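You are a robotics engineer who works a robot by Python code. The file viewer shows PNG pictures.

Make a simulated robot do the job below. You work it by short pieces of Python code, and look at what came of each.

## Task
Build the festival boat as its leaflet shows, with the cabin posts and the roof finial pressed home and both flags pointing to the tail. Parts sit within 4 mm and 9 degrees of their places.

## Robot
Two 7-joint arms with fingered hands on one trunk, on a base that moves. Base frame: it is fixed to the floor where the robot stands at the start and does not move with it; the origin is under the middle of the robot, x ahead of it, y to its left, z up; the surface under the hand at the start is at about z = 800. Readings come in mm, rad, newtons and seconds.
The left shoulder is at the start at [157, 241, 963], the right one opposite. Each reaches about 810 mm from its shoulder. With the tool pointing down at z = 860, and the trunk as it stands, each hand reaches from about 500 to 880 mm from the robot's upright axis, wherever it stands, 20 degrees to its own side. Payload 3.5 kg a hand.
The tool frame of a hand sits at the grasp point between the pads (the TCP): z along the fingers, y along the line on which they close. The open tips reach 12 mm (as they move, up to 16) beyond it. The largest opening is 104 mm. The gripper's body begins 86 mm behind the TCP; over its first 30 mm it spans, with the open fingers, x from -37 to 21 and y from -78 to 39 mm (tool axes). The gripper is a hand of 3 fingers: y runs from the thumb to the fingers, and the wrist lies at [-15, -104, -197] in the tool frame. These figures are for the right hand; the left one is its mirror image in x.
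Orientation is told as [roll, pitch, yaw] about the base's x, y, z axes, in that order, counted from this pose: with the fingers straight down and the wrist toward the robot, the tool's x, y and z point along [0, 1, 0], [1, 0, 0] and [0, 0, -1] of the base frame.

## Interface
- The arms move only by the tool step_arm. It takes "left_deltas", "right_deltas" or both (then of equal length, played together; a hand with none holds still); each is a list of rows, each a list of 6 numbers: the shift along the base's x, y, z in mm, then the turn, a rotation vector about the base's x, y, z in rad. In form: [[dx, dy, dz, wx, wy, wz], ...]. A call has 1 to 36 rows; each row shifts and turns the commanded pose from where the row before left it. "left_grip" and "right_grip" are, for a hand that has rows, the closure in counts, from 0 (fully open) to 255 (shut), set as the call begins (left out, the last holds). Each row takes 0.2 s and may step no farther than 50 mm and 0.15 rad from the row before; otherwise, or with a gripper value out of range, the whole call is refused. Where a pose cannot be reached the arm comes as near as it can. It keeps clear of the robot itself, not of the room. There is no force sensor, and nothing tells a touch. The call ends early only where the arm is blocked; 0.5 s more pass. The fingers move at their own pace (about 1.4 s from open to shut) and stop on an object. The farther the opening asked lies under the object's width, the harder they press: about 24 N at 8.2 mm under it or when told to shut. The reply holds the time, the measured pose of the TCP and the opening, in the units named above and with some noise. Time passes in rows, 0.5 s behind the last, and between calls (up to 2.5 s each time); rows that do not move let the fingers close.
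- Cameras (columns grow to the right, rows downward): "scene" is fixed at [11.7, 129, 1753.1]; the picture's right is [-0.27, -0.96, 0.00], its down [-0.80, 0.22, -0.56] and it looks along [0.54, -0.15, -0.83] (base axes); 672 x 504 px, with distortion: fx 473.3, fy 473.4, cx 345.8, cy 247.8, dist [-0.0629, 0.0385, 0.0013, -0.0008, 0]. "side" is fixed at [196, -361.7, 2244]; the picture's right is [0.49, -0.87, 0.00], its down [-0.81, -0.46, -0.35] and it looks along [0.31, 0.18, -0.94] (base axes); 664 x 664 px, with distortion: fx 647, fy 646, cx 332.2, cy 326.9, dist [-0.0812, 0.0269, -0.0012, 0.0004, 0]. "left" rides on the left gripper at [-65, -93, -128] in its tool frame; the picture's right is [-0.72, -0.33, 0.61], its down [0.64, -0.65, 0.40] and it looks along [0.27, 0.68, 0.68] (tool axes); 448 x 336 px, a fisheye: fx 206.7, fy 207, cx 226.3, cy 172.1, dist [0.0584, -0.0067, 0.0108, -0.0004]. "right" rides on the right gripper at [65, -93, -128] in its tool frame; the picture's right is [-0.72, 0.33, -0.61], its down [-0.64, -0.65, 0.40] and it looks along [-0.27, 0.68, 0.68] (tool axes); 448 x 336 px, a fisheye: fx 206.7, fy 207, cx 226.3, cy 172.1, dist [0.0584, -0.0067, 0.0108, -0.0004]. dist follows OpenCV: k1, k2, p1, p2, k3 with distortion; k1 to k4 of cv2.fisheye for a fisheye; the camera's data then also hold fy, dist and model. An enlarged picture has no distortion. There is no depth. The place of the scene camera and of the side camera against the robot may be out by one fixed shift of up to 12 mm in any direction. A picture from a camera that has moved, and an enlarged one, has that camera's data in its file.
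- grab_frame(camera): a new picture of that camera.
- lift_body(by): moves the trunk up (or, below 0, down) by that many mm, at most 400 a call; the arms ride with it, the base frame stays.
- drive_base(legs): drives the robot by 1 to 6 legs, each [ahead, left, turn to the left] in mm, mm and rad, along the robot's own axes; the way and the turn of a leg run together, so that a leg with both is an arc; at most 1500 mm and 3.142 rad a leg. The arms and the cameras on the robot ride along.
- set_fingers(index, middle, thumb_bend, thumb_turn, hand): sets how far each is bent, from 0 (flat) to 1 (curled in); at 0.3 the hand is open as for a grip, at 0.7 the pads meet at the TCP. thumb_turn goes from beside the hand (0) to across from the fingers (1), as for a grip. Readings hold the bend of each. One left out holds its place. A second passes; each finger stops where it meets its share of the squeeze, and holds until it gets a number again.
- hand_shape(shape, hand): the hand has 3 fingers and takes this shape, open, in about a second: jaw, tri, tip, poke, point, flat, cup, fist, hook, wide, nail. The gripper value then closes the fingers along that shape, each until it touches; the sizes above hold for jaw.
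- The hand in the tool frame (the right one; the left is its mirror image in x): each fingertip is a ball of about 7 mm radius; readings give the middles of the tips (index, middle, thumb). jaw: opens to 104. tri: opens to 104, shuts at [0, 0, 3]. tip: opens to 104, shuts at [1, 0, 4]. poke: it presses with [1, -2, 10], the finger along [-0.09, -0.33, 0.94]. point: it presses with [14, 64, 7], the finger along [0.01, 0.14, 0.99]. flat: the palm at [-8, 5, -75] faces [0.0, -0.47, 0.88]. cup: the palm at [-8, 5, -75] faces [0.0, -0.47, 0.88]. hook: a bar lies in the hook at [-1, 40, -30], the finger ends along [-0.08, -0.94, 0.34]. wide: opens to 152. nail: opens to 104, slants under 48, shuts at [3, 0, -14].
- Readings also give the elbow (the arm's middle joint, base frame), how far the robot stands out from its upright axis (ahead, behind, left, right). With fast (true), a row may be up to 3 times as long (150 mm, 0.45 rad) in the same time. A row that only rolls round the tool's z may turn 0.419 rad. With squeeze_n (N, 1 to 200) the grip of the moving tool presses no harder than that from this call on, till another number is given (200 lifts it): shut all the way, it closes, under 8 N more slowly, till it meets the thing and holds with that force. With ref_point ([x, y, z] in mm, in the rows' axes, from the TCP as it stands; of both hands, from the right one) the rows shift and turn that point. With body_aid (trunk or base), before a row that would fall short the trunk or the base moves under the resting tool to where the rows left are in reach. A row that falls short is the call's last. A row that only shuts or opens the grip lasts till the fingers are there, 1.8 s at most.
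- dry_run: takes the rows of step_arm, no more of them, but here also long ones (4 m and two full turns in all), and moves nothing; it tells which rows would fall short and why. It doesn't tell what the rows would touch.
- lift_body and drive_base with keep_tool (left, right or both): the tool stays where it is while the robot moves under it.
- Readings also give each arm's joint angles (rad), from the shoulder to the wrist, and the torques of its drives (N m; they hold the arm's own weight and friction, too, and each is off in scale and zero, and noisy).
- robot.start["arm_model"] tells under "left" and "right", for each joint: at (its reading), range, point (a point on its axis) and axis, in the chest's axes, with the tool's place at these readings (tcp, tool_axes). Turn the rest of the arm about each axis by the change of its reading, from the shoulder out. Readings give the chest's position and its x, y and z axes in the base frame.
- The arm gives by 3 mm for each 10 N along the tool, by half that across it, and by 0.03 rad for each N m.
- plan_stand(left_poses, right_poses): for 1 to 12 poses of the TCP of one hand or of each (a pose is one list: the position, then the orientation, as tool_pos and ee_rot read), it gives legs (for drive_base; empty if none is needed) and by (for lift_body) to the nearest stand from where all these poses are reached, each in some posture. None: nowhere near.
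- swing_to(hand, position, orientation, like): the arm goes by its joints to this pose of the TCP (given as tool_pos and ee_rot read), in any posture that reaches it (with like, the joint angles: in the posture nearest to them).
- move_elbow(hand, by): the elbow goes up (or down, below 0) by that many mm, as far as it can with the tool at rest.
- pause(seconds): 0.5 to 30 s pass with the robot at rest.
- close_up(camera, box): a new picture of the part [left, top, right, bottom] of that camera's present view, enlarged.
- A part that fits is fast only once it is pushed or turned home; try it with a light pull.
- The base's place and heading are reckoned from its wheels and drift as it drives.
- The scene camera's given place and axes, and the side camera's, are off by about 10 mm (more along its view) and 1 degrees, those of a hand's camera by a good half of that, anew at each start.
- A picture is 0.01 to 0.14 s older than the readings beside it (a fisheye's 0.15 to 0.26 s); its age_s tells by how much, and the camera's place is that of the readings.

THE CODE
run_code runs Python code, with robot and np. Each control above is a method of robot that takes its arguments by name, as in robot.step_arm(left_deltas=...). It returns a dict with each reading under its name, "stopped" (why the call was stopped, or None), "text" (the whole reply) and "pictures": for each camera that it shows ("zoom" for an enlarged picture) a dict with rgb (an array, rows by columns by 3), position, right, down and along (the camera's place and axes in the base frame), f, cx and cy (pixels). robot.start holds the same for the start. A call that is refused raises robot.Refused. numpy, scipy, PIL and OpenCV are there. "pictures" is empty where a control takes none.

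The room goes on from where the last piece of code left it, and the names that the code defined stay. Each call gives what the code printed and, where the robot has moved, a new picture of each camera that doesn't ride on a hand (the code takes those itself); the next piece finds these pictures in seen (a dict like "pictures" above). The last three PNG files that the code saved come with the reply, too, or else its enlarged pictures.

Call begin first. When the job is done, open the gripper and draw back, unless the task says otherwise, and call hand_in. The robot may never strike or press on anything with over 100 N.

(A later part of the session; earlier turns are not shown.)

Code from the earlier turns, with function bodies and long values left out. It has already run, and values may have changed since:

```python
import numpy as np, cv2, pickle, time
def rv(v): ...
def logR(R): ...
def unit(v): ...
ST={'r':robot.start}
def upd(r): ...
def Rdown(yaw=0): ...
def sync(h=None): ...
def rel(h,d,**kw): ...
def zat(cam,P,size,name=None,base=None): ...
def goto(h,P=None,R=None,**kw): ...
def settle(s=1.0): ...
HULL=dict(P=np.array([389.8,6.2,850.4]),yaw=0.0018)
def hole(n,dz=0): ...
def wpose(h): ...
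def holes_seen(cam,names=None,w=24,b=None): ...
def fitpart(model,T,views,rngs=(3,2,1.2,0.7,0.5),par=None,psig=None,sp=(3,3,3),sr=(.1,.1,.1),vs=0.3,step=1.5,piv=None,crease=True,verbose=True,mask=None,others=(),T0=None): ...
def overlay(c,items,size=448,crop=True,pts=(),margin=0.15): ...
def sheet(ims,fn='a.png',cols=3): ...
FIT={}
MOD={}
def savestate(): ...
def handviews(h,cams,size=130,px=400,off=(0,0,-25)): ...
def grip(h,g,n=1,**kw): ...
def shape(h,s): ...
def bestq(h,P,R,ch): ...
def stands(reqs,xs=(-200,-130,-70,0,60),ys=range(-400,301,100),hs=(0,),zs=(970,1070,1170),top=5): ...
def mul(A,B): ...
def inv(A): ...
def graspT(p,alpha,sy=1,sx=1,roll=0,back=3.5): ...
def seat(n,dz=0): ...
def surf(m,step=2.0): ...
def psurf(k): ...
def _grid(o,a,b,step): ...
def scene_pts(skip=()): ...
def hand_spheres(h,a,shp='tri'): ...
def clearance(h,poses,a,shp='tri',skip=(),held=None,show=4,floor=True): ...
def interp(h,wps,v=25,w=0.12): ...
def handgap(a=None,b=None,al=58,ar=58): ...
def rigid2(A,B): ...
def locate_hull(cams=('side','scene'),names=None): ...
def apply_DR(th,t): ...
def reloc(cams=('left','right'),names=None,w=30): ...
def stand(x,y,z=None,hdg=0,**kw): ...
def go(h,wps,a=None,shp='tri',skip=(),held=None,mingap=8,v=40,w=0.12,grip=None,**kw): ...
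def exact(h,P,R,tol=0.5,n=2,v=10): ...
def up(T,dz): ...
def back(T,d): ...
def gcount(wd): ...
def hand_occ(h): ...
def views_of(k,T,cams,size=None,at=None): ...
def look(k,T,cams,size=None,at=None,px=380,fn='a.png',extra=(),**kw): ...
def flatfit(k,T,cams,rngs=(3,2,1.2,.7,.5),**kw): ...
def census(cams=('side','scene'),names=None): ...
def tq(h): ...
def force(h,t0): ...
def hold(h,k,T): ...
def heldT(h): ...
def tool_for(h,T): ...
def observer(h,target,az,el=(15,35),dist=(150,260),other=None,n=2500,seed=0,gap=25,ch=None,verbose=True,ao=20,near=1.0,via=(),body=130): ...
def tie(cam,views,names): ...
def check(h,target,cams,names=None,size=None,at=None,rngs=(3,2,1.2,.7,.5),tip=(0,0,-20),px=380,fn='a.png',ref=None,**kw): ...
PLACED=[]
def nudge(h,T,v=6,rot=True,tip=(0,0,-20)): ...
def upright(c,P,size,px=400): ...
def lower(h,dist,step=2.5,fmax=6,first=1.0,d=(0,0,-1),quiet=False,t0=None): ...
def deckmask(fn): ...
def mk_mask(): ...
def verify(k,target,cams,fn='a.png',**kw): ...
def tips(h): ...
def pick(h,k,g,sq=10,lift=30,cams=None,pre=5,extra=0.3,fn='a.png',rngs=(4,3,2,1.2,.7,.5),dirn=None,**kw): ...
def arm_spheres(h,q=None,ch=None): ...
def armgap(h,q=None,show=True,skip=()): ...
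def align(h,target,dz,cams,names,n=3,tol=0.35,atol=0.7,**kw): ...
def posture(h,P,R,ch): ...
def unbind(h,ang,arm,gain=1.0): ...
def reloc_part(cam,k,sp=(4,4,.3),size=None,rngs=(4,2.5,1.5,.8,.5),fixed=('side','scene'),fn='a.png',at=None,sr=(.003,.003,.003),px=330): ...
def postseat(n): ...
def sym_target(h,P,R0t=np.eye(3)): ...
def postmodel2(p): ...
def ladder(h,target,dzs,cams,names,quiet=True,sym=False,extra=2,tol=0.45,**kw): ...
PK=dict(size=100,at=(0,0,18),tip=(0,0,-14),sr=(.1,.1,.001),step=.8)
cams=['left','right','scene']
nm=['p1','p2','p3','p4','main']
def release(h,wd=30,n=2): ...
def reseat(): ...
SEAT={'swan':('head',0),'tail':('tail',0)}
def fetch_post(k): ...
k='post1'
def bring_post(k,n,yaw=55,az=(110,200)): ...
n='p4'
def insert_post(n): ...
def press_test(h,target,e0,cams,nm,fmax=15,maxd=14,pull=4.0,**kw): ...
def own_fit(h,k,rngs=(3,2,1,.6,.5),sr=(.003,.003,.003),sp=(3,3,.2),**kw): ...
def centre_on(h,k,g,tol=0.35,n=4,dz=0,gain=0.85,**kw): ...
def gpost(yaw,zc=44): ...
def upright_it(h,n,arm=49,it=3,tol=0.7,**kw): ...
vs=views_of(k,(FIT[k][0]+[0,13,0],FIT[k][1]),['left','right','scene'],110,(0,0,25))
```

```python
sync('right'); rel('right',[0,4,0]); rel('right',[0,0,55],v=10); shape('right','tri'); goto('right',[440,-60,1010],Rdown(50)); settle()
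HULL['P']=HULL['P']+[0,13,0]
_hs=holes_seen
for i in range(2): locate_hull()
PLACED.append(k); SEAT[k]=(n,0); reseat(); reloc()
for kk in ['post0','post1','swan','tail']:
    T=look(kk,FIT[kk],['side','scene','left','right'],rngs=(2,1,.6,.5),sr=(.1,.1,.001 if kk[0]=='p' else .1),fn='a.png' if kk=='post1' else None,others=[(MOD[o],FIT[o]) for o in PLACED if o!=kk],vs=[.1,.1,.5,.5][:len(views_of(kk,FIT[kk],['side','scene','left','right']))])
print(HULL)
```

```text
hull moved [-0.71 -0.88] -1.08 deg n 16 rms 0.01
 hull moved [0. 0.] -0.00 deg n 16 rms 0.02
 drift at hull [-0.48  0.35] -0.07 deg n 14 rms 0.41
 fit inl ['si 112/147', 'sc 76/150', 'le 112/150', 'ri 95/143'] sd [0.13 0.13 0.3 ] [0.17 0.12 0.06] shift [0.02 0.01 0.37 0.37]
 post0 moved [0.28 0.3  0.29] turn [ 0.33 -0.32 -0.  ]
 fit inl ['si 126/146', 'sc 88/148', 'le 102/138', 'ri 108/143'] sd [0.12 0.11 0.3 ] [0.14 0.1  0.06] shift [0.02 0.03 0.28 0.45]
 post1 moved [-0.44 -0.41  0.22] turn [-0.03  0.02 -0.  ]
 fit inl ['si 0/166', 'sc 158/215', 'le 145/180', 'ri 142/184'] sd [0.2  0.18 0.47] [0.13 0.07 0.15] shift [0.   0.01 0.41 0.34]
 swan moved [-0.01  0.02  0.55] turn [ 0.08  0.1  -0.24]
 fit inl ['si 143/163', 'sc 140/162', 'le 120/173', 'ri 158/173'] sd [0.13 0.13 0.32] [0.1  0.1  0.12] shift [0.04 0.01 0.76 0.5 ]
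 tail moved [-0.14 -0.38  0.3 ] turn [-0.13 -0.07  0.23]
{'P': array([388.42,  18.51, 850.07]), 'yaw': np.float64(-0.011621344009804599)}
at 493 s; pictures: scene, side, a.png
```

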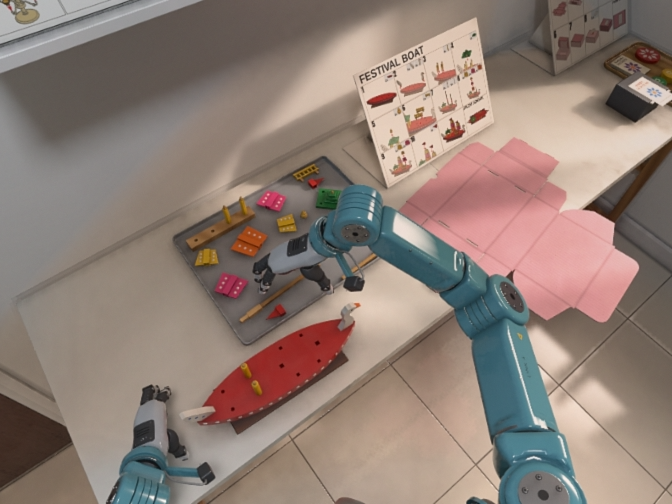

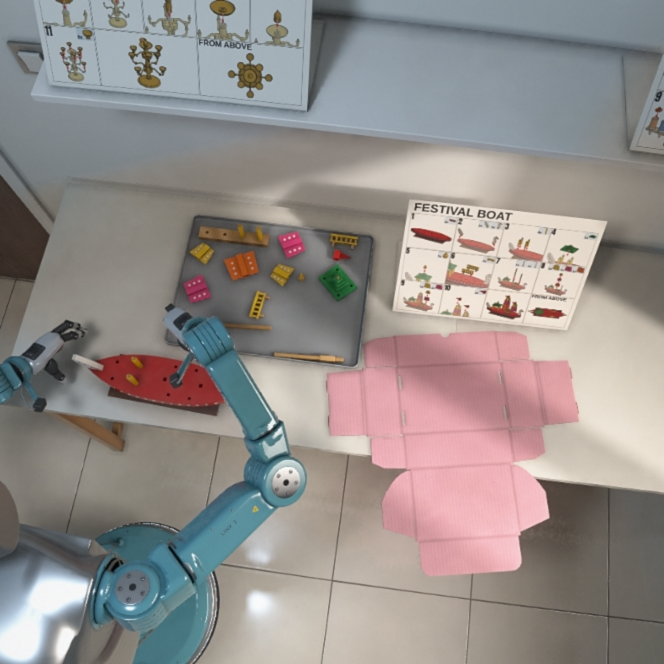

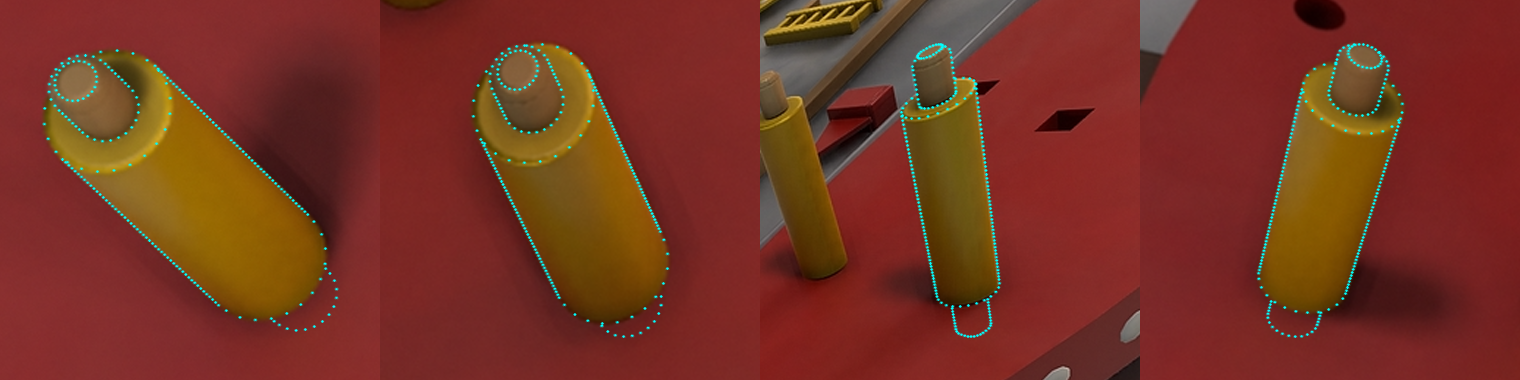

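```python
def gtip(yaw,zc): R=Rdown(yaw); return np.array([0,0,zc])-3.7*R[:,2]-R@np.array([0.7,0,0]),R
def light_pull(h,k,n,yaw=85,zc=42,sq=2,d=5,cams=('left','right','scene'),**kw):
    FIT[k]=(hole(n,SEAT[k][1]),np.eye(3)); g=gtip(yaw,zc); A=mul(FIT[k],g)
    go(h,[up(A,45),up(A,3)],shp='tip',mingap=1,v=20); settle(.6); centre_on(h,k,g,tol=.5,n=2)
    T0=look(k,FIT[k],cams,rngs=(2,1,.6,.5),sr=(.1,.1,.001),fn=None,verbose=False,**kw)
    t0=tq(h); r=grip(h,255,n=8,squeeze_n=sq); settle(1); print(' closed',ST['r'][h+'_fingertips'],ST['r'][h+'_gripper_width'],force(h,t0))
    P0=wpose(h)[0]; rel(h,[0,0,d],v=1); settle(.5); print(' hand up',wpose(h)[0]-P0,force(h,t0))
    best=None; vs=views_of(k,FIT[k],cams,110,(0,0,25))
    for dz in (0,d/2,d):
        T,info=fitpart(MOD[k],up(T0,dz),vs,rngs=(2,1,.6,.5),sr=(.1,.1,.001),mask=mk_mask(),verbose=False,step=.8)
        if best is None or info['score']>best[0]: best=(info['score'],T)
    print(' PART rose',best[1][0]-T0[0],np.degrees(logR(best[1][1]@T0[1].T)))
    im=overlay(vs[0],[(MOD[k],best[1])],330)
    rel(h,[0,0,-d],v=1); grip(h,gcount(24),n=2); rel(h,[0,0,45],v=15); return im
shape('right','tip'); grip('right',gcount(24))
ims=[light_pull('right','post0','p3'),light_pull('right','post1','p4')]; sheet(ims)
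```

```text
gaps: post0 5.4 (thumb @9), post1 30.0 (thumb @9), hull 37.7 (index @9)
  centre [-1.22  0.01 -4.03] tool axes [ 1.21 -0.11  4.03]
  centre [-1.21  0.13 -0.1 ] tool axes [1.22 0.03 0.11]
  centre [-0.03  0.1   0.29] tool axes [ 0.04  0.09 -0.29]
 post0 moved [ 0.22 -0.16  0.26] turn [ 0.07 -0.02 -0.  ]
 closed [[0.1, 12.5, 3.9], [-9.1, -3.1, -51.0], [-0.3, -11.8, 3.2]] 10.7 [-0.16 -0.45 -0.14]
 hand up [-0.39 -0.86  5.12] [-0.11 -0.05 -0.37]
 PART rose [ 0.1  -0.02  0.1 ] [-0.03  0.01 -0.  ]
 gaps: post1 5.3 (thumb @4), post0 22.6 (index @0), hull 37.7 (index @4)
  centre [-0.99 -3.16 -2.62] tool axes [ 0.71 -3.22  2.64]
  centre [-0.32  0.91 -0.74] tool axes [0.4  0.89 0.74]
  centre [ 1.25  1.3  -0.06] tool axes [-1.13  1.4   0.05]
 post1 moved [-0.37 -0.39  0.34] turn [ 0.05  0.09 -0.  ]
 closed [[1.4, 12.0, 3.9], [-8.5, -3.5, -49.6], [0.3, -12.1, 2.2]] 10.0 [ 0.01  0.03 -0.1 ]
 hand up [ 0.11 -1.89  4.77] [-0.01 -0.2   0.27]
 PART rose [1.15 1.53 3.5 ] [ 3.34 -0.55 -0.  ]
at 524 s; pictures: scene, side, a.png
```

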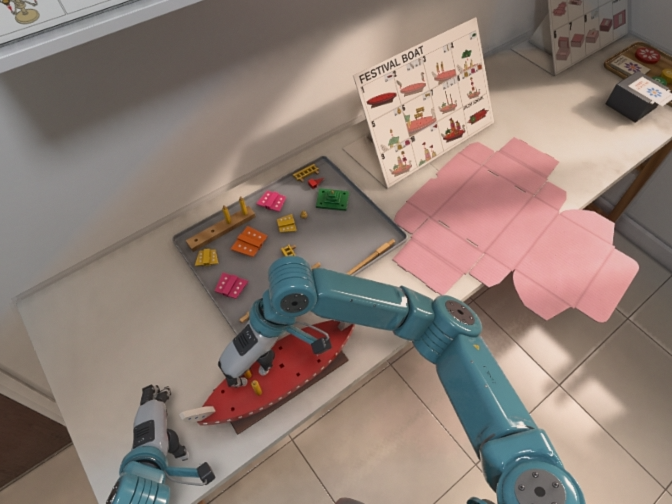

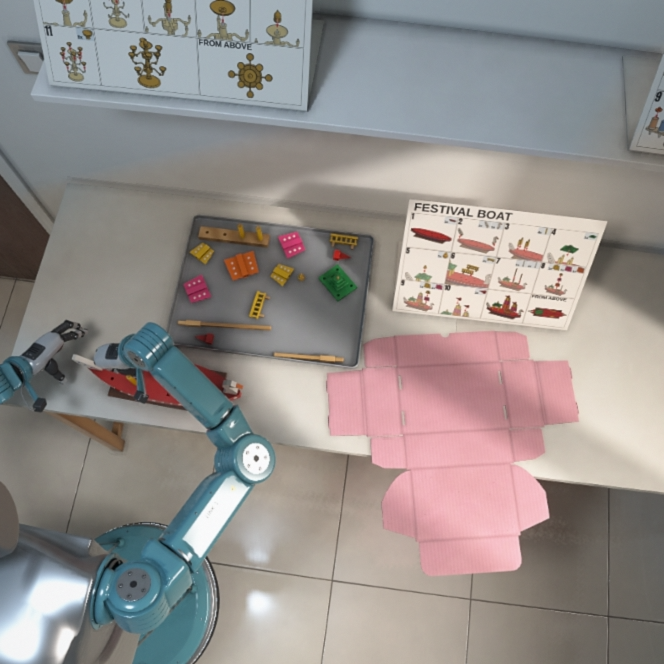

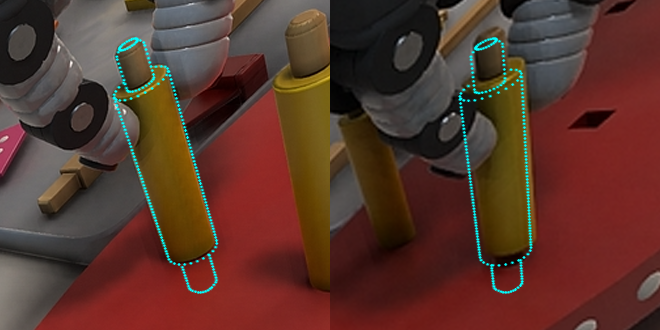

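```python
rel('right',[0,0,15]); r=shape('right','poke'); settle(.5); print(r['right_fingertips'],r['right_bend'],r['right_gripper_width'])
zs_,tp=handviews('right',['left','right','scene'],120,off=(0,0,-20)); sheet([overlay(z,[],380,crop=False,pts=tp) for z in zs_])
```

```text
[[1.7, 4.5, 3.6], [-9.4, -3.3, -45.0], [13.0, 2.1, -38.3]] [0.68, 0.92, 1.0, 0.9] 0.0
at 527 s; pictures: scene, side, a.png
```

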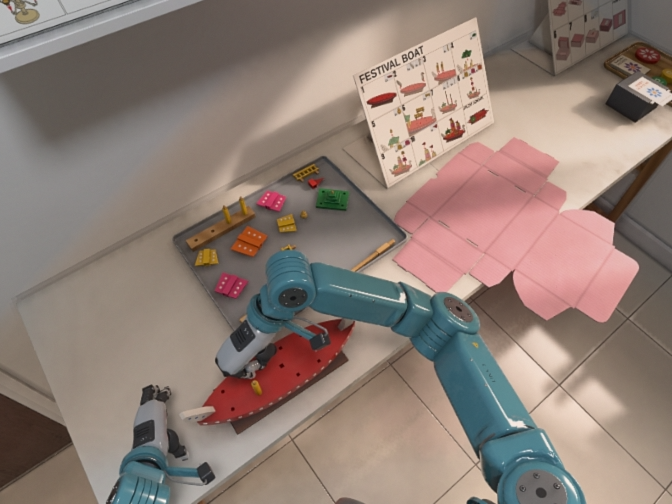

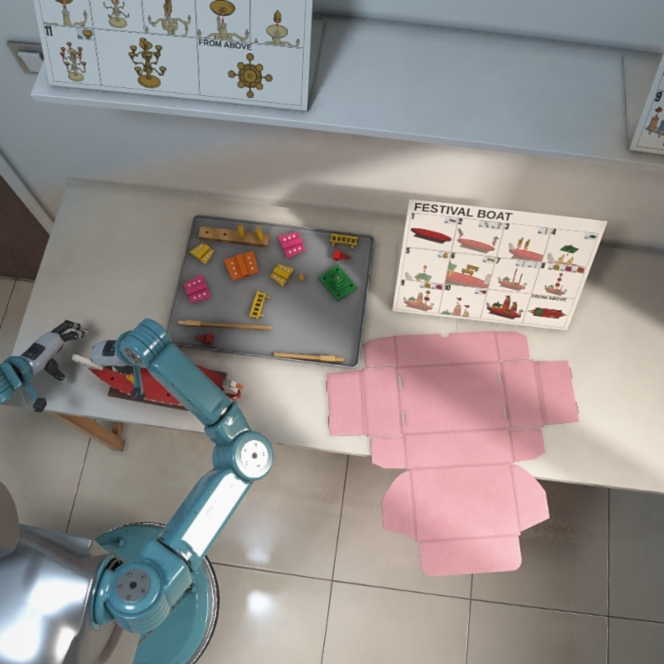

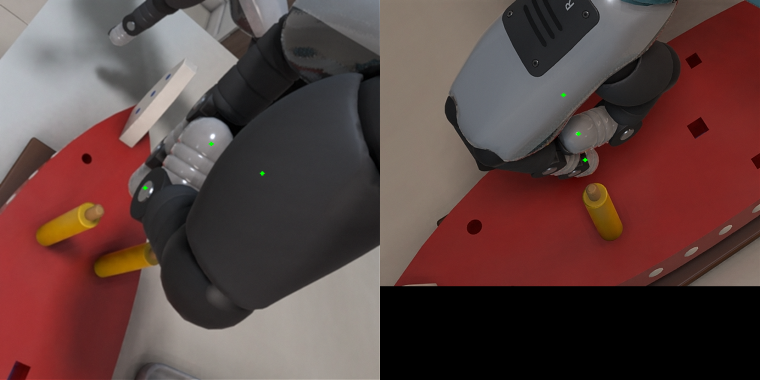

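```python
def over(h,top,R,gap,tip=(1.5,4.0,3.6)):
    return np.asarray(top,float)+[0,0,7.5+gap]-R@np.array(tip),R
Rp=Rdown(85); tp_=hole('p4',62)
goto('right',*over('right',tp_,Rp,12),v=10); settle(.6); goto('right',*over('right',tp_,Rp,3),v=3); settle(.6); print(exact('right',*over('right',tp_,Rp,3),tol=.7))
def sideviews(P,cams,size=50,px=380,pts=()):
    out=[]
    for c in cams:
        z=zat(c,P,size*1.5)
        if z is None: continue
        im=upright(z,P,size,px); d=unit(np.asarray(P)-z['position']); a=unit(np.cross(d,[0,0,1])); b=np.cross(d,a); im=np.ascontiguousarray(im)
        for q in pts:
            w=np.asarray(q)-z['position']; w=z['position']+w*np.dot(P-z['position'],d)/np.dot(w,d)-P; cv2.circle(im,(int(px/2+w@a*px/size),int(px/2+w@b*px/size)),2,(0,255,0),-1)
        out.append(im)
    return out
sheet(sideviews(tp_,['left','right','scene'],pts=[tp_,tips('right')[0]])); print(tips('right')[0]-tp_)
```

```text
[-1.54 -0.2  -1.15]
[-2.98 -6.19 10.36]
at 532 s; pictures: scene, side, a.png
```

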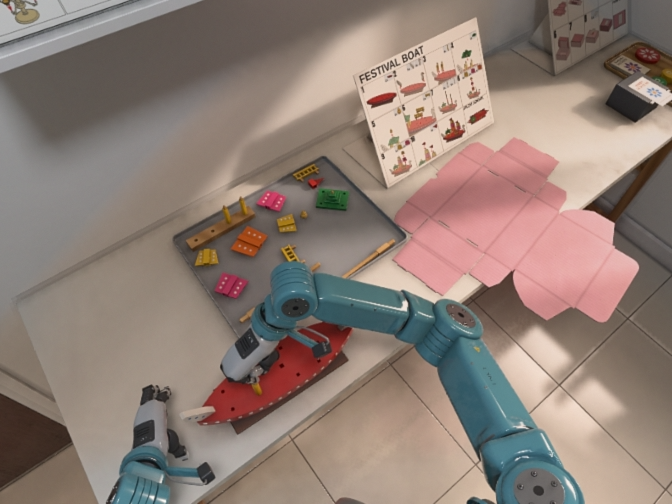

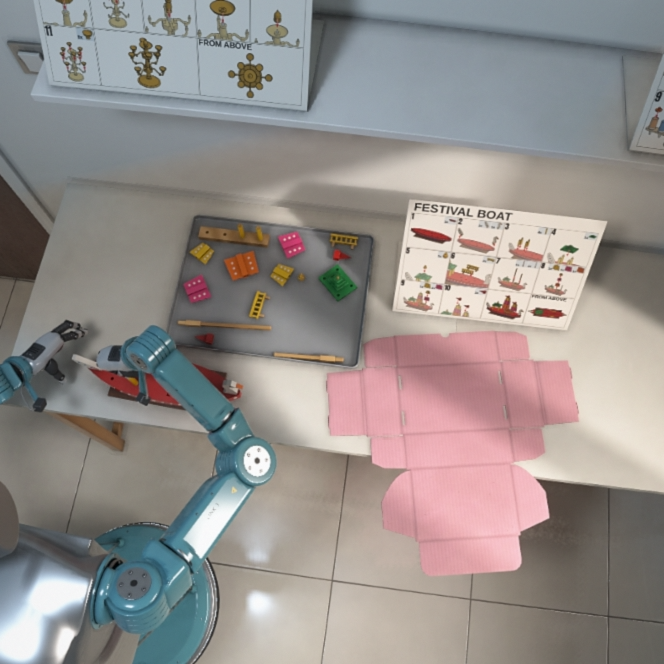

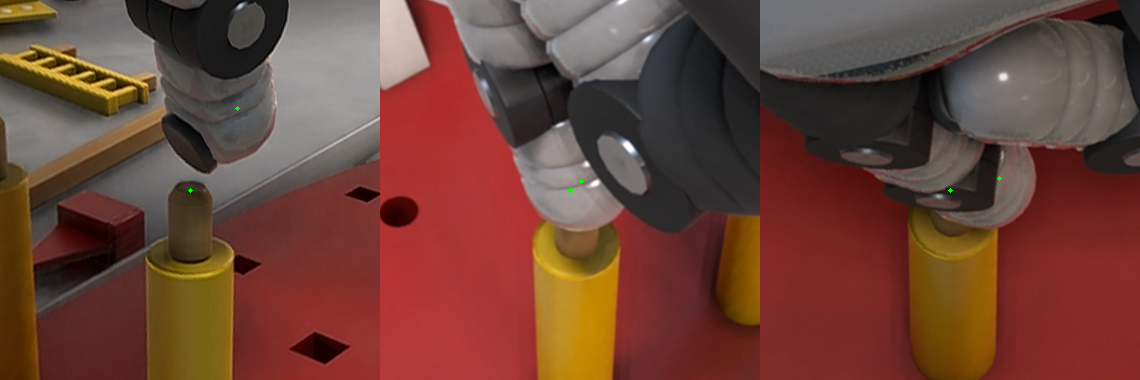

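```python
rel('right',[0,0,3],squeeze_n=200); settle(1.5); print(ST['r']['right_fingertips'])
def tip_over(h,top,gap,n=4,off=(0,0,0)):
    for i in range(n):
        e=np.asarray(top)+[0,0,8+gap]+np.asarray(off)-tips(h)[0]; print('  tip err',e)
        if np.linalg.norm(e[:2])<0.8 and abs(e[2])<1.2: break
        rel(h,e*0.85,v=3); settle(.6)
tip_over('right',tp_,2.5)
ims=sideviews(tp_,['left','scene'],px=300,pts=[tp_,tips('right')[0]])
ST['tol']=30; t0=tq('right'); ok,d=lower('right',12,step=1.5,fmax=8,t0=t0); print(ST['r']['right_fingertips'],tips('right')[0]-tp_)
sheet(ims+sideviews(tp_,['left','scene'],px=300,pts=[tp_,tips('right')[0]]),cols=4)
```

```text
[[2.4, -2.1, 2.6], [-9.0, -4.0, -47.6], [6.5, -2.7, -40.8]]
  tip err [ 2.36  6.58 -2.16]
  tip err [ 1.21  1.73 -2.4 ]
  tip err [-1.25 -0.32  0.3 ]
  tip err [ 0.18 -0.57 -0.89]
 lower 1.5:[-0.1, -0.1, 0.1] 3.0:[-0.2, -0.2, 0.4] 4.5:[0.0, 0.2, 0.5] 6.0:[-0.2, -0.3, 0.2] 7.5:[-0.1, 0.1, 0.5] 9.0:[-0.0, -0.0, 0.3] 10.5:[-0.0, 0.0, 0.6] 12.0:[-0.1, -0.1, 0.3]
 moved [  0.97  -0.29 -12.32] cmd 12.0 F [ 0.24  0.24 -0.42]
[[2.2, -0.2, 2.8], [-9.0, -4.0, -47.6], [6.5, -2.7, -40.8]] [ 1.16  2.16 -1.13]
at 543 s; pictures: scene, side, a.png
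```

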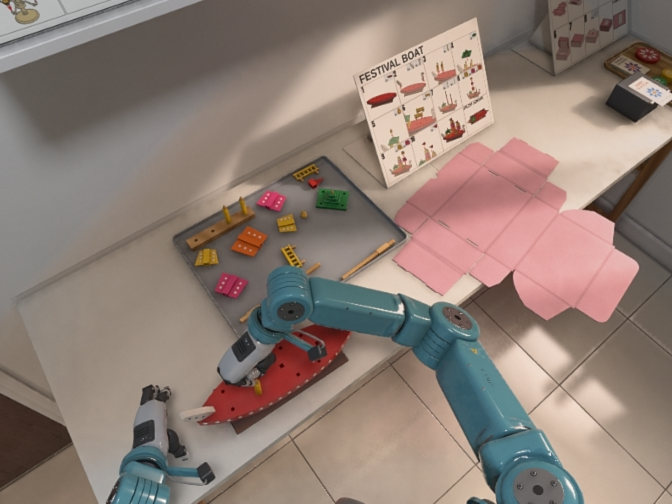

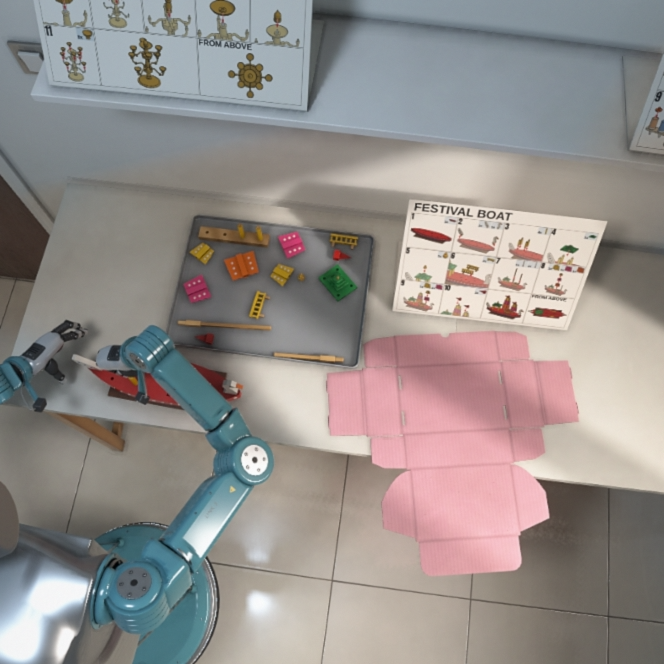

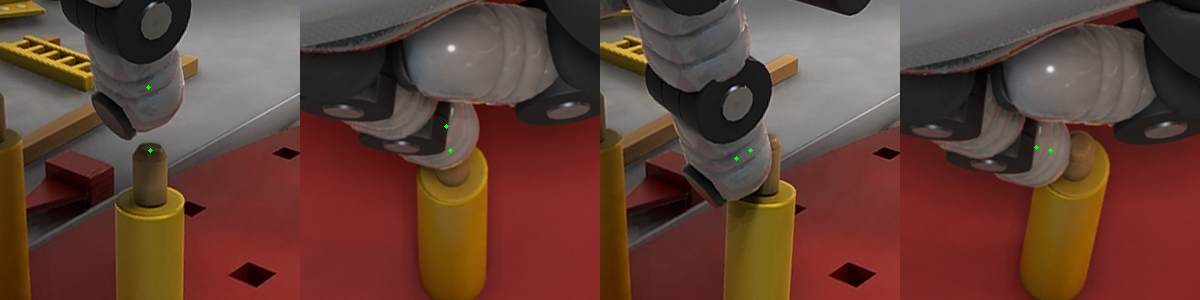

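```python
rel('right',[0,1,14],v=3); rel('right',[0,0,35],v=15); shape('right','tip'); grip('right',gcount(24)); ST['tol']=8; settle()
locate_hull(); reseat()
T=look('post1',FIT['post1'],['left','scene','right'],rngs=(3,2,1,.6,.5),sr=(.1,.1,.001),fn=None)
k='post1'; n='p4'
def pinch_press(h,k,n,yaw=85,zc=42,sq=20,fmax=16,maxd=18):
    FIT[k]=(hole(n,SEAT[k][1]),np.eye(3)); g=gtip(yaw,zc); A=mul(FIT[k],g)
    go(h,[up(A,45),up(A,3)],shp='tip',mingap=1,v=20); settle(.6); centre_on(h,k,g,tol=.45,n=4,gain=.7)
    t0=tq(h); r=grip(h,255,n=4,squeeze_n=sq); settle(.5); print(' closed',ST['r'][h+'_fingertips'],ST['r'][h+'_gripper_width'],force(h,t0))
    hold(h,k,FIT[k]); e,ang=check(h,sym_target(h,hole(n)),cams,nm,rngs=(3,2,1,.6,.5),fn=None,**PK)
    ST['tol']=30; z0=wpose(h)[0][2]; ok,d=lower(h,maxd,step=1.5,fmax=fmax,t0=t0); settle(.5); print(ST['r'][h+'_fingertips'])
    hold(h,k,(hole(n),FIT[k][1])); e,ang=check(h,sym_target(h,hole(n)),cams,nm,rngs=(3,2,1,.6,.5),**PK)
    slip=z0-wpose(h)[0][2]; rel(h,[0,0,max(0,d-slip-2)],v=2); print(' eased F',force(h,t0)); release(h,24); rel(h,[0,0,45],v=15)
pinch_press('right',k,n)
```

```text
hull moved [0. 0.] 0.00 deg n 7 rms 0.01
 fit inl ['le 107/150', 'sc 88/148', 'ri 122/157'] sd [0.23 0.2  0.32] [0.14 0.15 0.06] shift [0.16 0.12 0.13]
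 post1 moved [ 0.21 -0.46  0.33] turn [-0.05 -0.05 -0.  ]
 gaps: post1 5.1 (thumb @3), post0 25.5 (middle @3), hull 37.7 (index @3)
  centre [ 1.88  0.92 -3.68] tool axes [-1.8   1.1   3.67]
  centre [-0.24 -0.86 -1.17] tool axes [ 0.16 -0.87  1.17]
  centre [-1.02 -0.08 -0.19] tool axes [ 1.01 -0.18  0.19]
  centre [-0.55  0.59  0.16] tool axes [ 0.6   0.53 -0.16]
  centre [-0.52  0.5   0.09] tool axes [ 0.57  0.45 -0.09]
 closed [[0.9, 11.0, 4.8], [-9.4, -2.1, -59.3], [1.3, -9.5, 2.9]] 6.6 [-0.19  0.13  0.09]
 tie left ['p1', 'p2', 'main'] [-0.46 -0.   -0.14]
 tie right ['p2', 'main'] [ 0.18  0.71 -0.28]
 fit inl ['le 142/200', 'ri 148/188', 'sc 96/186'] sd [0.11 0.1  0.16] [0.11 0.09 0.06] shift [0.08 0.1  0.1 ]
 in hand shifted [-0.45 -0.11  0.74] [-1.32 -1.34  0.  ] 
 TIP-target [-0.13 -0.43  0.75] ang [-1.32 -1.34  0.  ]
 lower 1.5:[-0.3, -0.5, 1.8] 3.0:[0.6, -0.5, 3.5] 4.5:[1.2, 0.5, 3.7] 6.0:[-0.0, -1.1, 6.9] 7.5:[-0.5, -1.9, 9.0] 9.0:[-0.6, -2.4, 11.8] 10.5:[0.5, -0.6, 11.8] 12.0:[0.7, -0.7, 12.4] 13.5:[2.4, -1.0, 12.2] 15.0:[2.9, 1.1, 0.9] 16.5:[1.9, 0.8, 0.1] 18.0:[1.4, 1.0, 0.5]
 moved [  0.62   1.07 -17.48] cmd 18.0 F [1.14 1.03 0.4 ]
[[1.0, 6.3, 3.5], [-7.8, -1.6, -59.3], [-2.1, -2.0, 0.8]]
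 tie: no holes
 tie: no holes
 fit inl ['le 40/171', 'ri 13/149', 'sc 11/131'] sd [0.51 0.18 0.61] [0.52 0.69 0.06] shift [0.18 0.09 0.01]
 in hand shifted [-1.55 -1.2  -3.  ] [0.66 3.6  0.  ] 
 TIP-target [-2.1  -1.36 -2.99] ang [-0.66  2.26  0.03]
 eased F [1.33 1.02 0.45]
at 568 s; pictures: scene, side, a.png
```

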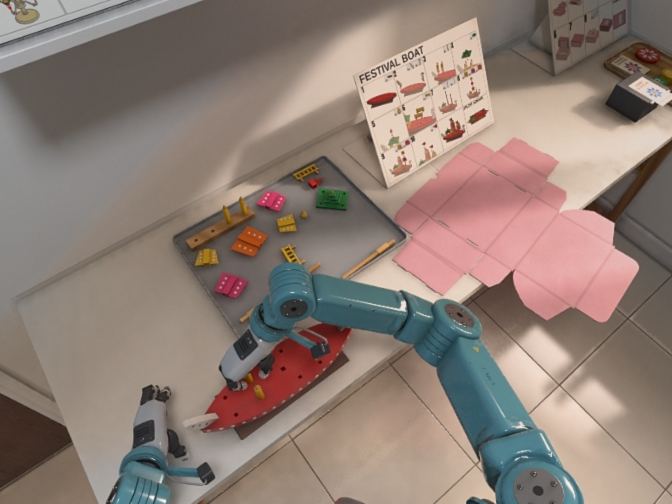

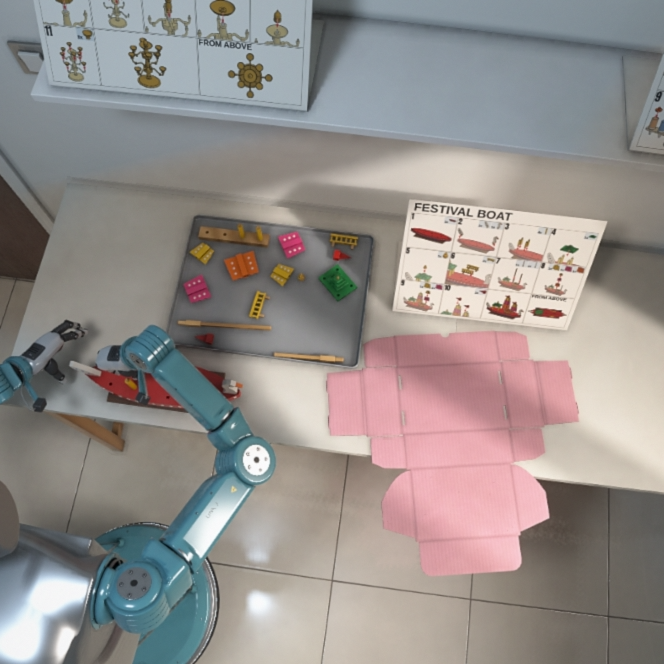

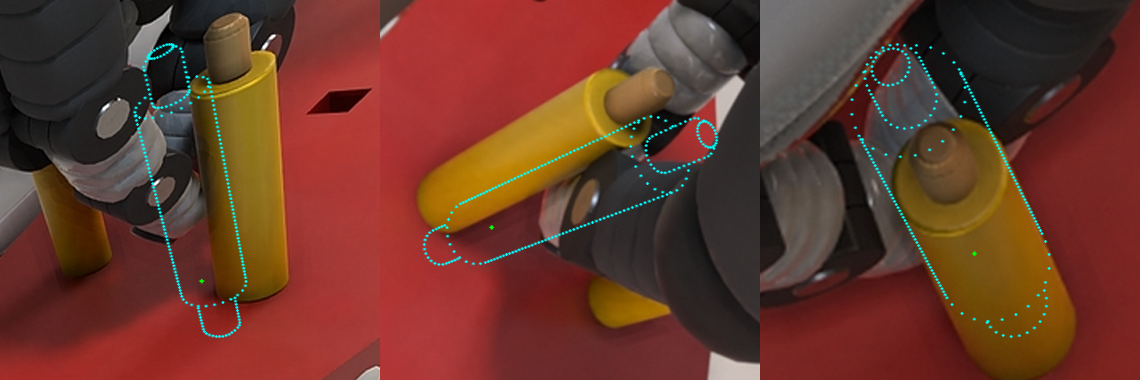

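```python
goto('right',[440,-60,1010],Rdown(50)); settle()
def locate_hull(cams=('side','scene'),names=None,w=24):
    A=[];B=[]
    for c in cams:
        for n,p,_ in holes_seen(c,names,w=w): A.append(hole(n)); B.append(p)
    if len({tuple(a) for a in A})<3: print(' hull: too few holes',len(A)); return False
    th,t,e=rigid2(np.array(A),np.array(B)); P=rv([0,0,th])@HULL['P']+t; print(' hull moved',(P-HULL['P'])[:2],'%.2f deg'%np.degrees(th),'n',len(A),'rms %.2f'%e)
    if e>0.5: print(' hull fit poor, not taken'); return False
    HULL['P']=P; HULL['yaw']+=th; reseat(); return True
locate_hull(w=44); locate_hull(); print(HULL); reloc()
for kk in ['post0','post1','swan','tail']:
    T=look(kk,FIT[kk],['side','scene','left'],rngs=(2,1,.6,.5),sr=(.1,.1,.001 if kk[0]=='p' else .1),fn=None,others=[(MOD[o],FIT[o]) for o in PLACED if o!=kk],verbose=False)
ims=[light_pull('right','post1','p4'),light_pull('right','post0','p3')]; sheet(ims)
```

```text
hull moved [-6.95  1.07] 2.83 deg n 16 rms 0.03
 hull moved [ 0.   -0.01] -0.00 deg n 16 rms 0.01
{'P': array([381.48,  19.58, 850.07]), 'yaw': np.float64(0.03766948549844155)}
 drift at hull [-0.12  0.55] 0.01 deg n 14 rms 0.43
 post0 moved [-0.02 -0.09  0.58] turn [-0.03 -0.08 -0.  ]
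 post1 moved [-0.07 -0.15  0.55] turn [-0.07 -0.05 -0.  ]
 swan moved [-0.14  0.09  0.74] turn [ 0.04  0.08 -0.21]
 tail moved [-0.07 -0.04  0.5 ] turn [ 0.02 -0.34 -1.21]
 gaps: post1 4.8 (thumb @10), post0 25.3 (middle @10), hull 37.7 (index @10)
  centre [ 0.71  1.44 -5.68] tool axes [-0.57  1.52  5.68]
  centre [ 0.13  0.68 -0.68] tool axes [-0.06  0.69  0.68]
  centre [0.   0.62 0.5 ] tool axes [ 0.05  0.62 -0.5 ]
 post1 moved [-0.32  0.17  0.35] turn [ 0.22  0.09 -0.  ]
 closed [[1.5, 11.6, 4.2], [-8.6, -2.7, -49.8], [0.2, -12.0, 3.1]] 7.0 [-0.01 -0.12 -0.19]
 hand up [-0.87  1.72  4.29] [ 0.19 -1.34 -0.61]
 PART rose [0.73 0.51 0.39] [ 0.31 -0.77 -0.  ]
 gaps: post0 4.4 (thumb @4), post1 22.6 (thumb @0), hull 37.7 (index @4)
  centre [ 0.69  0.3  -1.13] tool axes [-0.67  0.36  1.13]
  centre [ 0.7   0.14 -0.3 ] tool axes [-0.69  0.2   0.3 ]
  centre [-0.88 -0.22 -0.02] tool axes [ 0.86 -0.29  0.03]
 post0 moved [-0.03  0.1   0.51] turn [ 0.07 -0.06 -0.  ]
 closed [[1.6, 10.7, 4.6], [-9.9, -4.3, -50.7], [0.2, -12.4, 3.1]] 4.5 [ 0.07  1.08 -0.44]
 hand up [-1.55 -0.45  4.66] [ 0.6   2.29 -1.9 ]
 PART rose [0.04 0.43 0.09] [ 0.68 -0.4  -0.  ]
at 599 s; pictures: scene, side, a.png
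```

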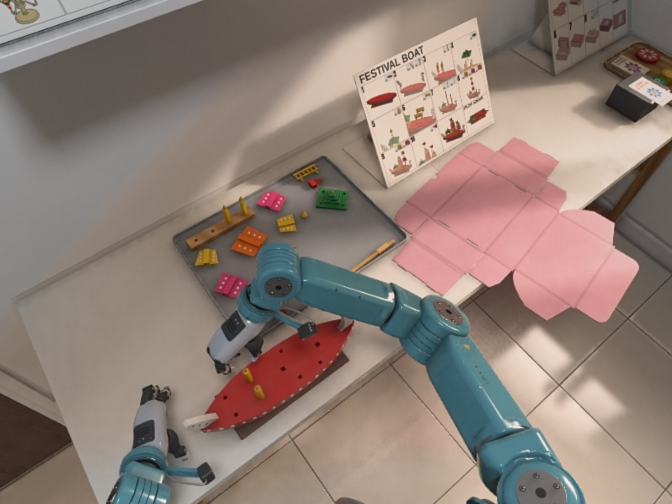

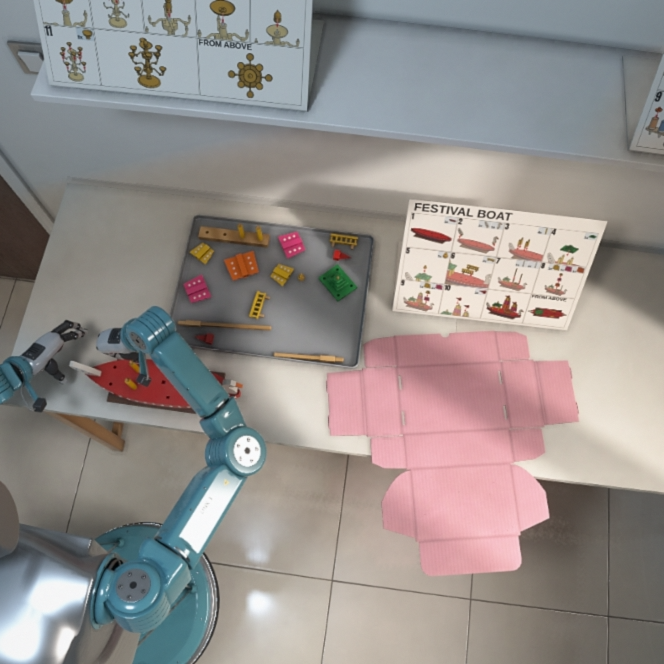

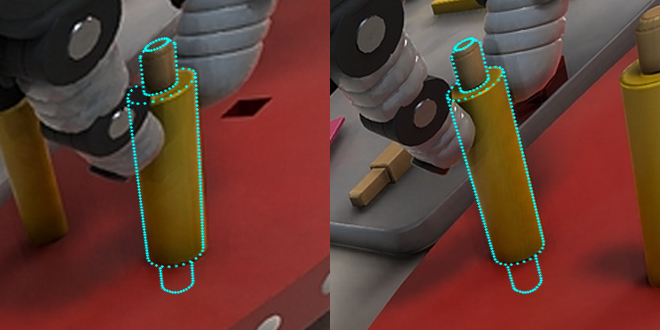

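```python
def pick2(h,k,g,sq=10,lift=30,cams=None,fn='a.png',rngs=(4,3,2,1.2,.7,.5),own={},tol=.45,**kw):
    A=mul(FIT[k],g); goto(h,*up(A,4),v=8); settle(.6); centre_on(h,k,g,tol=tol,n=4,gain=.75,**own); t0=tq(h)
    T0=own_fit(h,k,**own)
    r=grip(h,255,n=4,squeeze_n=sq); settle(.5); print(' closed',r[h+'_gripper_width'],ST['r'][h+'_fingertips'],'F',force(h,t0))
    g2=mul(inv(T0),wpose(h))
    rel(h,[0,0,lift],v=6); settle(.7); print(' lifted',ST['r'][h+'_gripper_width'],ST['r'][h+'_fingertips'])
    T=look(k,mul(wpose(h),inv(g2)),cams or [h,'scene','side'],rngs=rngs,extra=tips(h),fn=fn,**kw); hold(h,k,T); FIT[k]=T
def fetch_post(k):
    go('right',[([460,-40,1000],Rdown(30))]); go('left',[([300,330,1020],Rdown(-30))]); shape('right','tri')
    stand(60,130); settle(); reloc()
    grip('right',gcount(30),squeeze_n=14); g=gpost(10); A=mul(FIT[k],g)
    go('right',[up(A,90),up(A,35)]); settle(); armgap('right')
    reloc_part('right',k,fn=None)
    pick2('right',k,g,sq=14,lift=32,cams=['right','scene','side'],size=110,at=(0,0,22),sr=(.1,.1,.001))
k='post2'; fetch_post(k)
```

```text
gaps: post0 23.9 (index @0), post1 37.5 (index @0), hull 80.0 (middle @0)
 gaps: tail 31.2 (thumb @0), hull 40.6 (thumb @0), floor 46.3 (thumb @0)
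 base [ 67.  133.1   0. ] chest z 1109.0
 drift at hull [-1.56 -1.12] -0.01 deg n 6 rms 0.17
 gaps: post2 19.6 (index @9), post3 38.5 (middle @9), wall 54.8 (middle @6)
 arm right swan 71, hull 135, rim 163
 fixed cams: post2 [0.18 0.09 0.02] ['0/64', '109/138']
 own cam: drift [-1.14 -1.26 -0.1 ] 134/166
  centre [ 1.67  0.86 -4.86] tool axes [0.56 1.78 4.87]
  centre [-0.    0.51 -1.51] tool axes [0.5  0.08 1.51]
  centre [ 0.8   0.01 -0.37] tool axes [-0.13  0.79  0.38]
  centre [-0.35  0.67 -0.18] tool axes [ 0.72 -0.23  0.18]
  centre [-0.39  0.71  0.02] tool axes [ 0.77 -0.26 -0.02]
 closed 5.9 [[9.5, 5.0, 4.3], [-9.5, 8.0, 3.9], [-0.5, -9.1, 2.1]] F [ 0.54 -0.02 -0.01]
 lifted 3.9 [[8.0, 4.5, 4.5], [-8.2, 8.2, 4.0], [-0.5, -9.1, 2.1]]
 fit inl ['ri 83/135', 'sc 77/116', 'si 0/14'] sd [0.82 0.34 1.01] [0.21 0.41 0.06] shift [0.08 0.07 0.  ]
 post2 moved [-1.92  0.47  0.59] turn [3.72 1.47 0.  ]
at 623 s; pictures: scene, side, a.png
```

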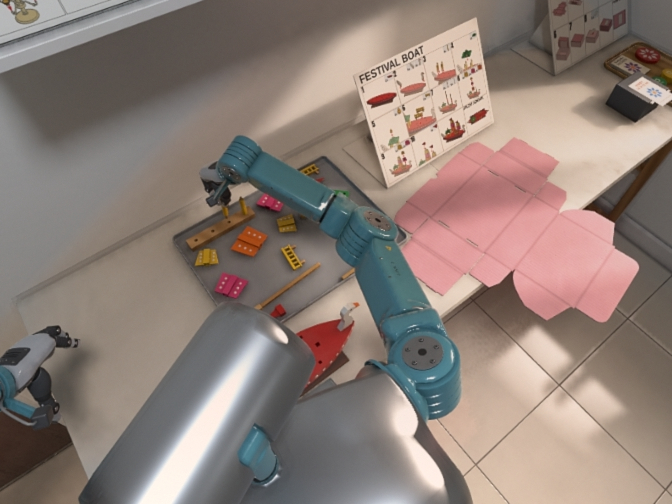

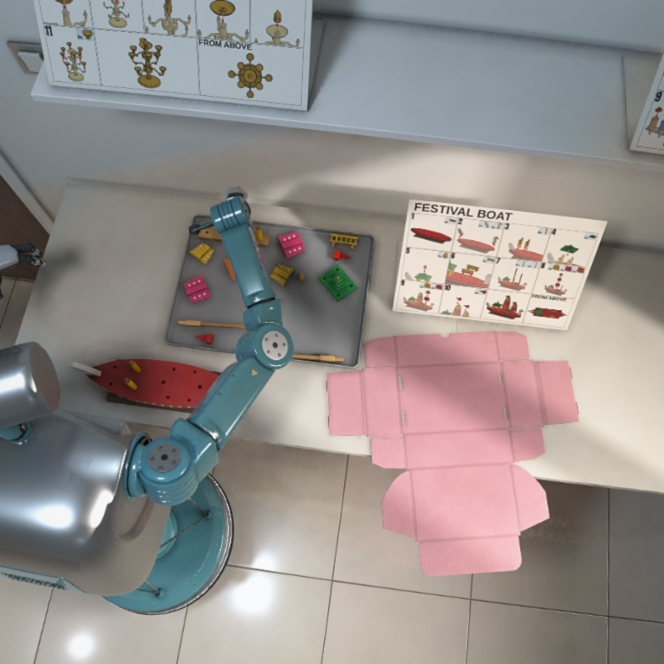

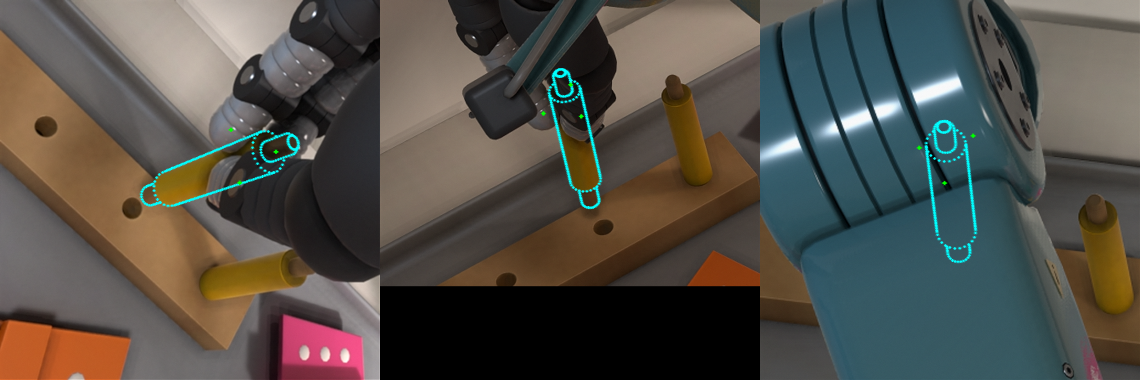

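```python
n='p1'; bring_post(k,n,yaw=65,az=(135,200)); print(ST['r']['right_fingertips'])
e,ang=insert_post(n)
```

```text
gaps: rack 19.4 (part @0), post3 31.6 (middle @0), floor 35.0 (part @0)
 base [-139.84  125.43    0.  ] chest z 1109.0
 hull moved [ 0.   -0.05] -0.00 deg n 8 rms 0.01
 drift at hull [0.69 0.44] -0.11 deg n 15 rms 0.09
 gaps: post0 29.4 (part @3), post1 55.2 (part @4), tail 73.1 (part @6)
 gaps: hull 14.0 (part @4), tail 32.4 (part @4), post0 36.4 (thumb @4)
 observer [420.74 259.91 854.65] az,el [148.14  31.97] d 158 margin 0.43 rot 0.35
 gaps: floor 32.6 (thumb @9), tail 35.9 (thumb @9), hull 62.0 (thumb @9)
 hands (np.float64(50.9), 'palm', 'middle')
 arm left tail 124, floor 175, hull 175
 tie left ['p1', 'p2'] [ 1.26 -0.31  0.57]
 tie right ['p1', 'p2'] [ 0.56 -0.15  0.29]
 fit inl ['le 165/213', 'ri 103/189', 'sc 78/160'] sd [0.13 0.09 0.16] [0.08 0.11 0.06] shift [0.1  0.12 0.05]
 in hand shifted [ 4.22 -1.79 -0.02] [-2.26 -3.24 -0.  ] 
 TIP-target [ 4.26 -3.2  26.8 ] ang [-2.28 -3.37  0.  ]
[[9.0, 3.7, 3.3], [-10.0, 7.5, 3.3], [0.0, -10.0, 2.9]]
 dz 21.0 tip [-1.36 -0.02 22.87] ang [-1.13  1.32 -0.03]
 dz 17.5 tip [ 0.14 -0.77 18.1 ] ang [-0.36  0.23  0.07]
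 dz 15.2 tip [-1.08  1.02 15.26] ang [ 0.86  0.88 -0.14]
 dz 15.2 tip [ 0.78 -0.34 15.36] ang [0.31 0.18 0.14]
 tie left ['p2'] [ 1.13 -0.1   0.8 ]
 tie right ['p2'] [ 0.78 -0.09  0.22]
 fit inl ['le 139/211', 'ri 104/196', 'sc 84/166'] sd [0.14 0.09 0.18] [0.08 0.12 0.06] shift [0.1  0.11 0.02]
 in hand shifted [ 0.08 -0.07 -1.04] [-0.65  0.65  0.  ] 
 TIP-target [-0.45 -0.17 14.13] ang [-0.62  0.34 -0.05]
 arm right swan 104, hull 145, post1 149
 lower 2.5:[-0.3, -0.5, 0.8] 5.0:[-0.3, -0.4, 0.6] 7.5:[-0.1, 0.1, 0.2] 10.0:[-0.4, -0.4, 0.7] 12.5:[-0.3, 0.2, -0.0] 13.6:[0.3, -0.2, 0.3]
 moved [ -0.11   0.71 -13.27] cmd 13.629699158910512 F [ 0.17 -0.13 -0.02]
 tie left ['p2'] [ 1.14 -0.09  0.8 ]
 tie right ['p2'] [ 0.8  -0.52  0.1 ]
 fit inl ['le 114/179', 'ri 78/169', 'sc 77/175'] sd [0.15 0.09 0.18] [0.1  0.14 0.06] shift [0.15 0.16 0.03]
 in hand shifted [ 0.09 -0.82  0.32] [-0.32 -0.35  0.  ] 
 TIP-target [-0.4  -0.4   1.18] ang [-0.97  0.01 -0.  ]
[[8.2, 4.5, 3.2], [-9.6, 7.9, 3.4], [-0.9, -10.0, 1.7]]
at 648 s; pictures: scene, side, a.png
```

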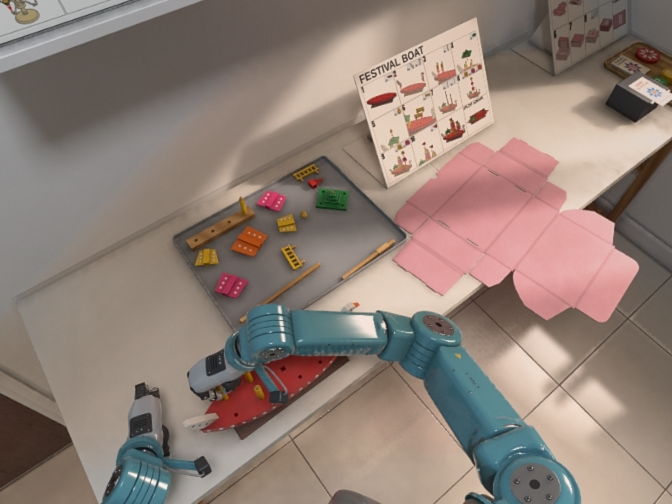

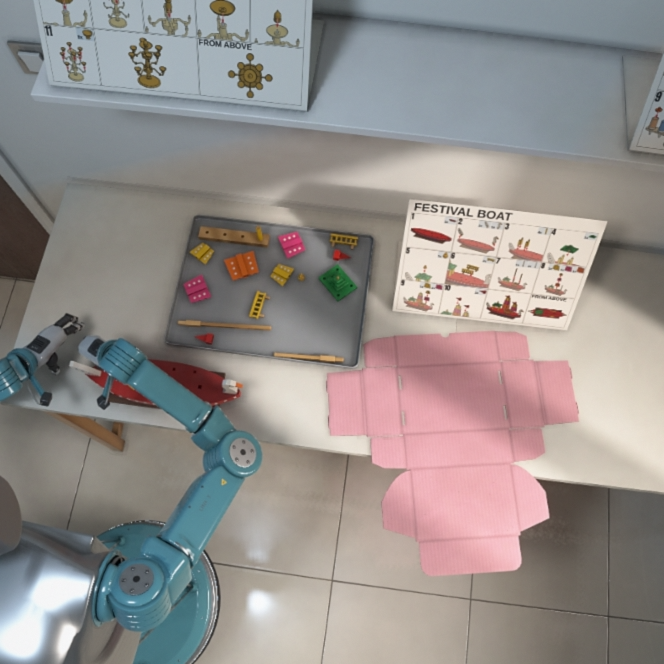

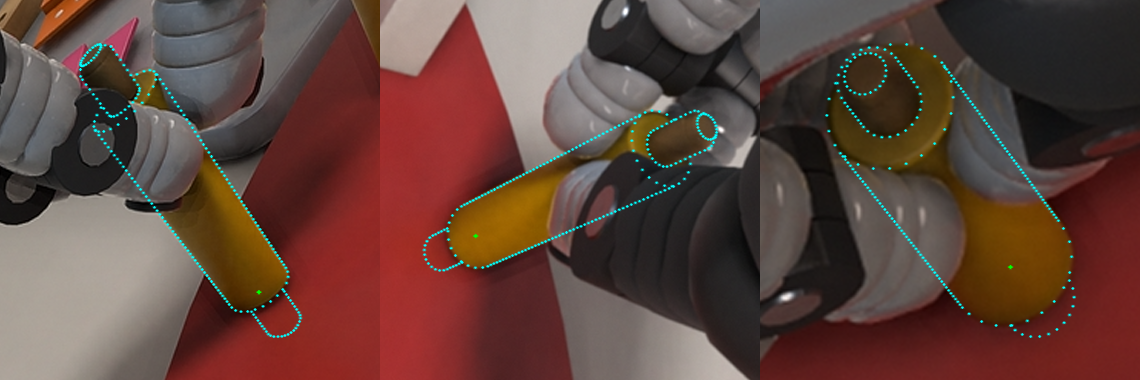

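```python
def press(h,e0,fmax=13,maxd=14,maxslip=2.8,step=1.5):
    ST['tol']=30; t0=ST['t0']; z0=wpose(h)[0][2]; d=0; log=[]
    while d<maxd:
        rel(h,[0,0,-step],v=1.5); d+=step; F=force(h,t0); slip=z0-wpose(h)[0][2]-e0; log.append('%.1f:%.1fN(%.1f)'%(d,F[2],slip))
        if F[2]>fmax or slip>maxslip or np.linalg.norm(F[:2])>6: break
    settle(.5); print(' press',' '.join(log),'F',force(h,t0),ST['r'][h+'_fingertips'])
    rel(h,[0,0,max(0,d-e0-max(slip,0)-1.5)],v=2.5); print(' eased F',force(h,t0))
def finish_post(k,n,e):
    press('right',e[2]-0.4); release('right',24); rel('right',[0,0,50],v=15); PLACED.append(k); SEAT[k]=(n,0)
    shape('right','tip'); grip('right',gcount(24)); settle(.5); locate_hull(); reseat()
    sheet([light_pull('right',k,n,yaw=75)]); savestate()
finish_post(k,n,e)
```

```text
press 1.5:0.3N(-0.1) 3.0:3.5N(0.2) 4.5:4.8N(-0.0) 6.0:7.3N(1.2) 7.5:9.3N(0.9) 9.0:11.8N(0.9) 10.5:13.1N(1.1) F [ 0.91 -1.01 12.86] [[8.8, 3.8, 3.4], [-9.4, 7.6, 2.9], [-0.9, -10.0, 1.7]]
 eased F [-1.14  0.43  4.66]
 hull moved [ 0.01 -0.01] -0.00 deg n 7 rms 0.04
 gaps: post2 4.8 (thumb @4), post0 16.6 (thumb @4), tail 29.2 (index @4)
 hands (np.float64(41.2), 'palm', 'middle')
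  centre [ 1.16 -0.83 -4.11] tool axes [-1.33 -0.51  4.11]
  centre [ 0.04 -1.43  1.59] tool axes [-0.41 -1.37 -1.59]
  centre [ 0.05  0.12 -0.93] tool axes [-0.02  0.12  0.93]
 post2 moved [-0.48 -0.14 -0.68] turn [-0.08  0.22  0.  ]
 closed [[0.1, 11.2, 3.3], [-9.1, -3.5, -49.6], [-0.2, -13.7, 3.2]] 9.1 [ 0.03  0.64 -0.11]
 hand up [0.92 0.16 5.72] [ 0.02  0.07 -0.77]
 PART rose [ 0.31 -0.11  0.1 ] [-0.05 -0.14  0.  ]
at 671 s; pictures: scene, side, a.png
```

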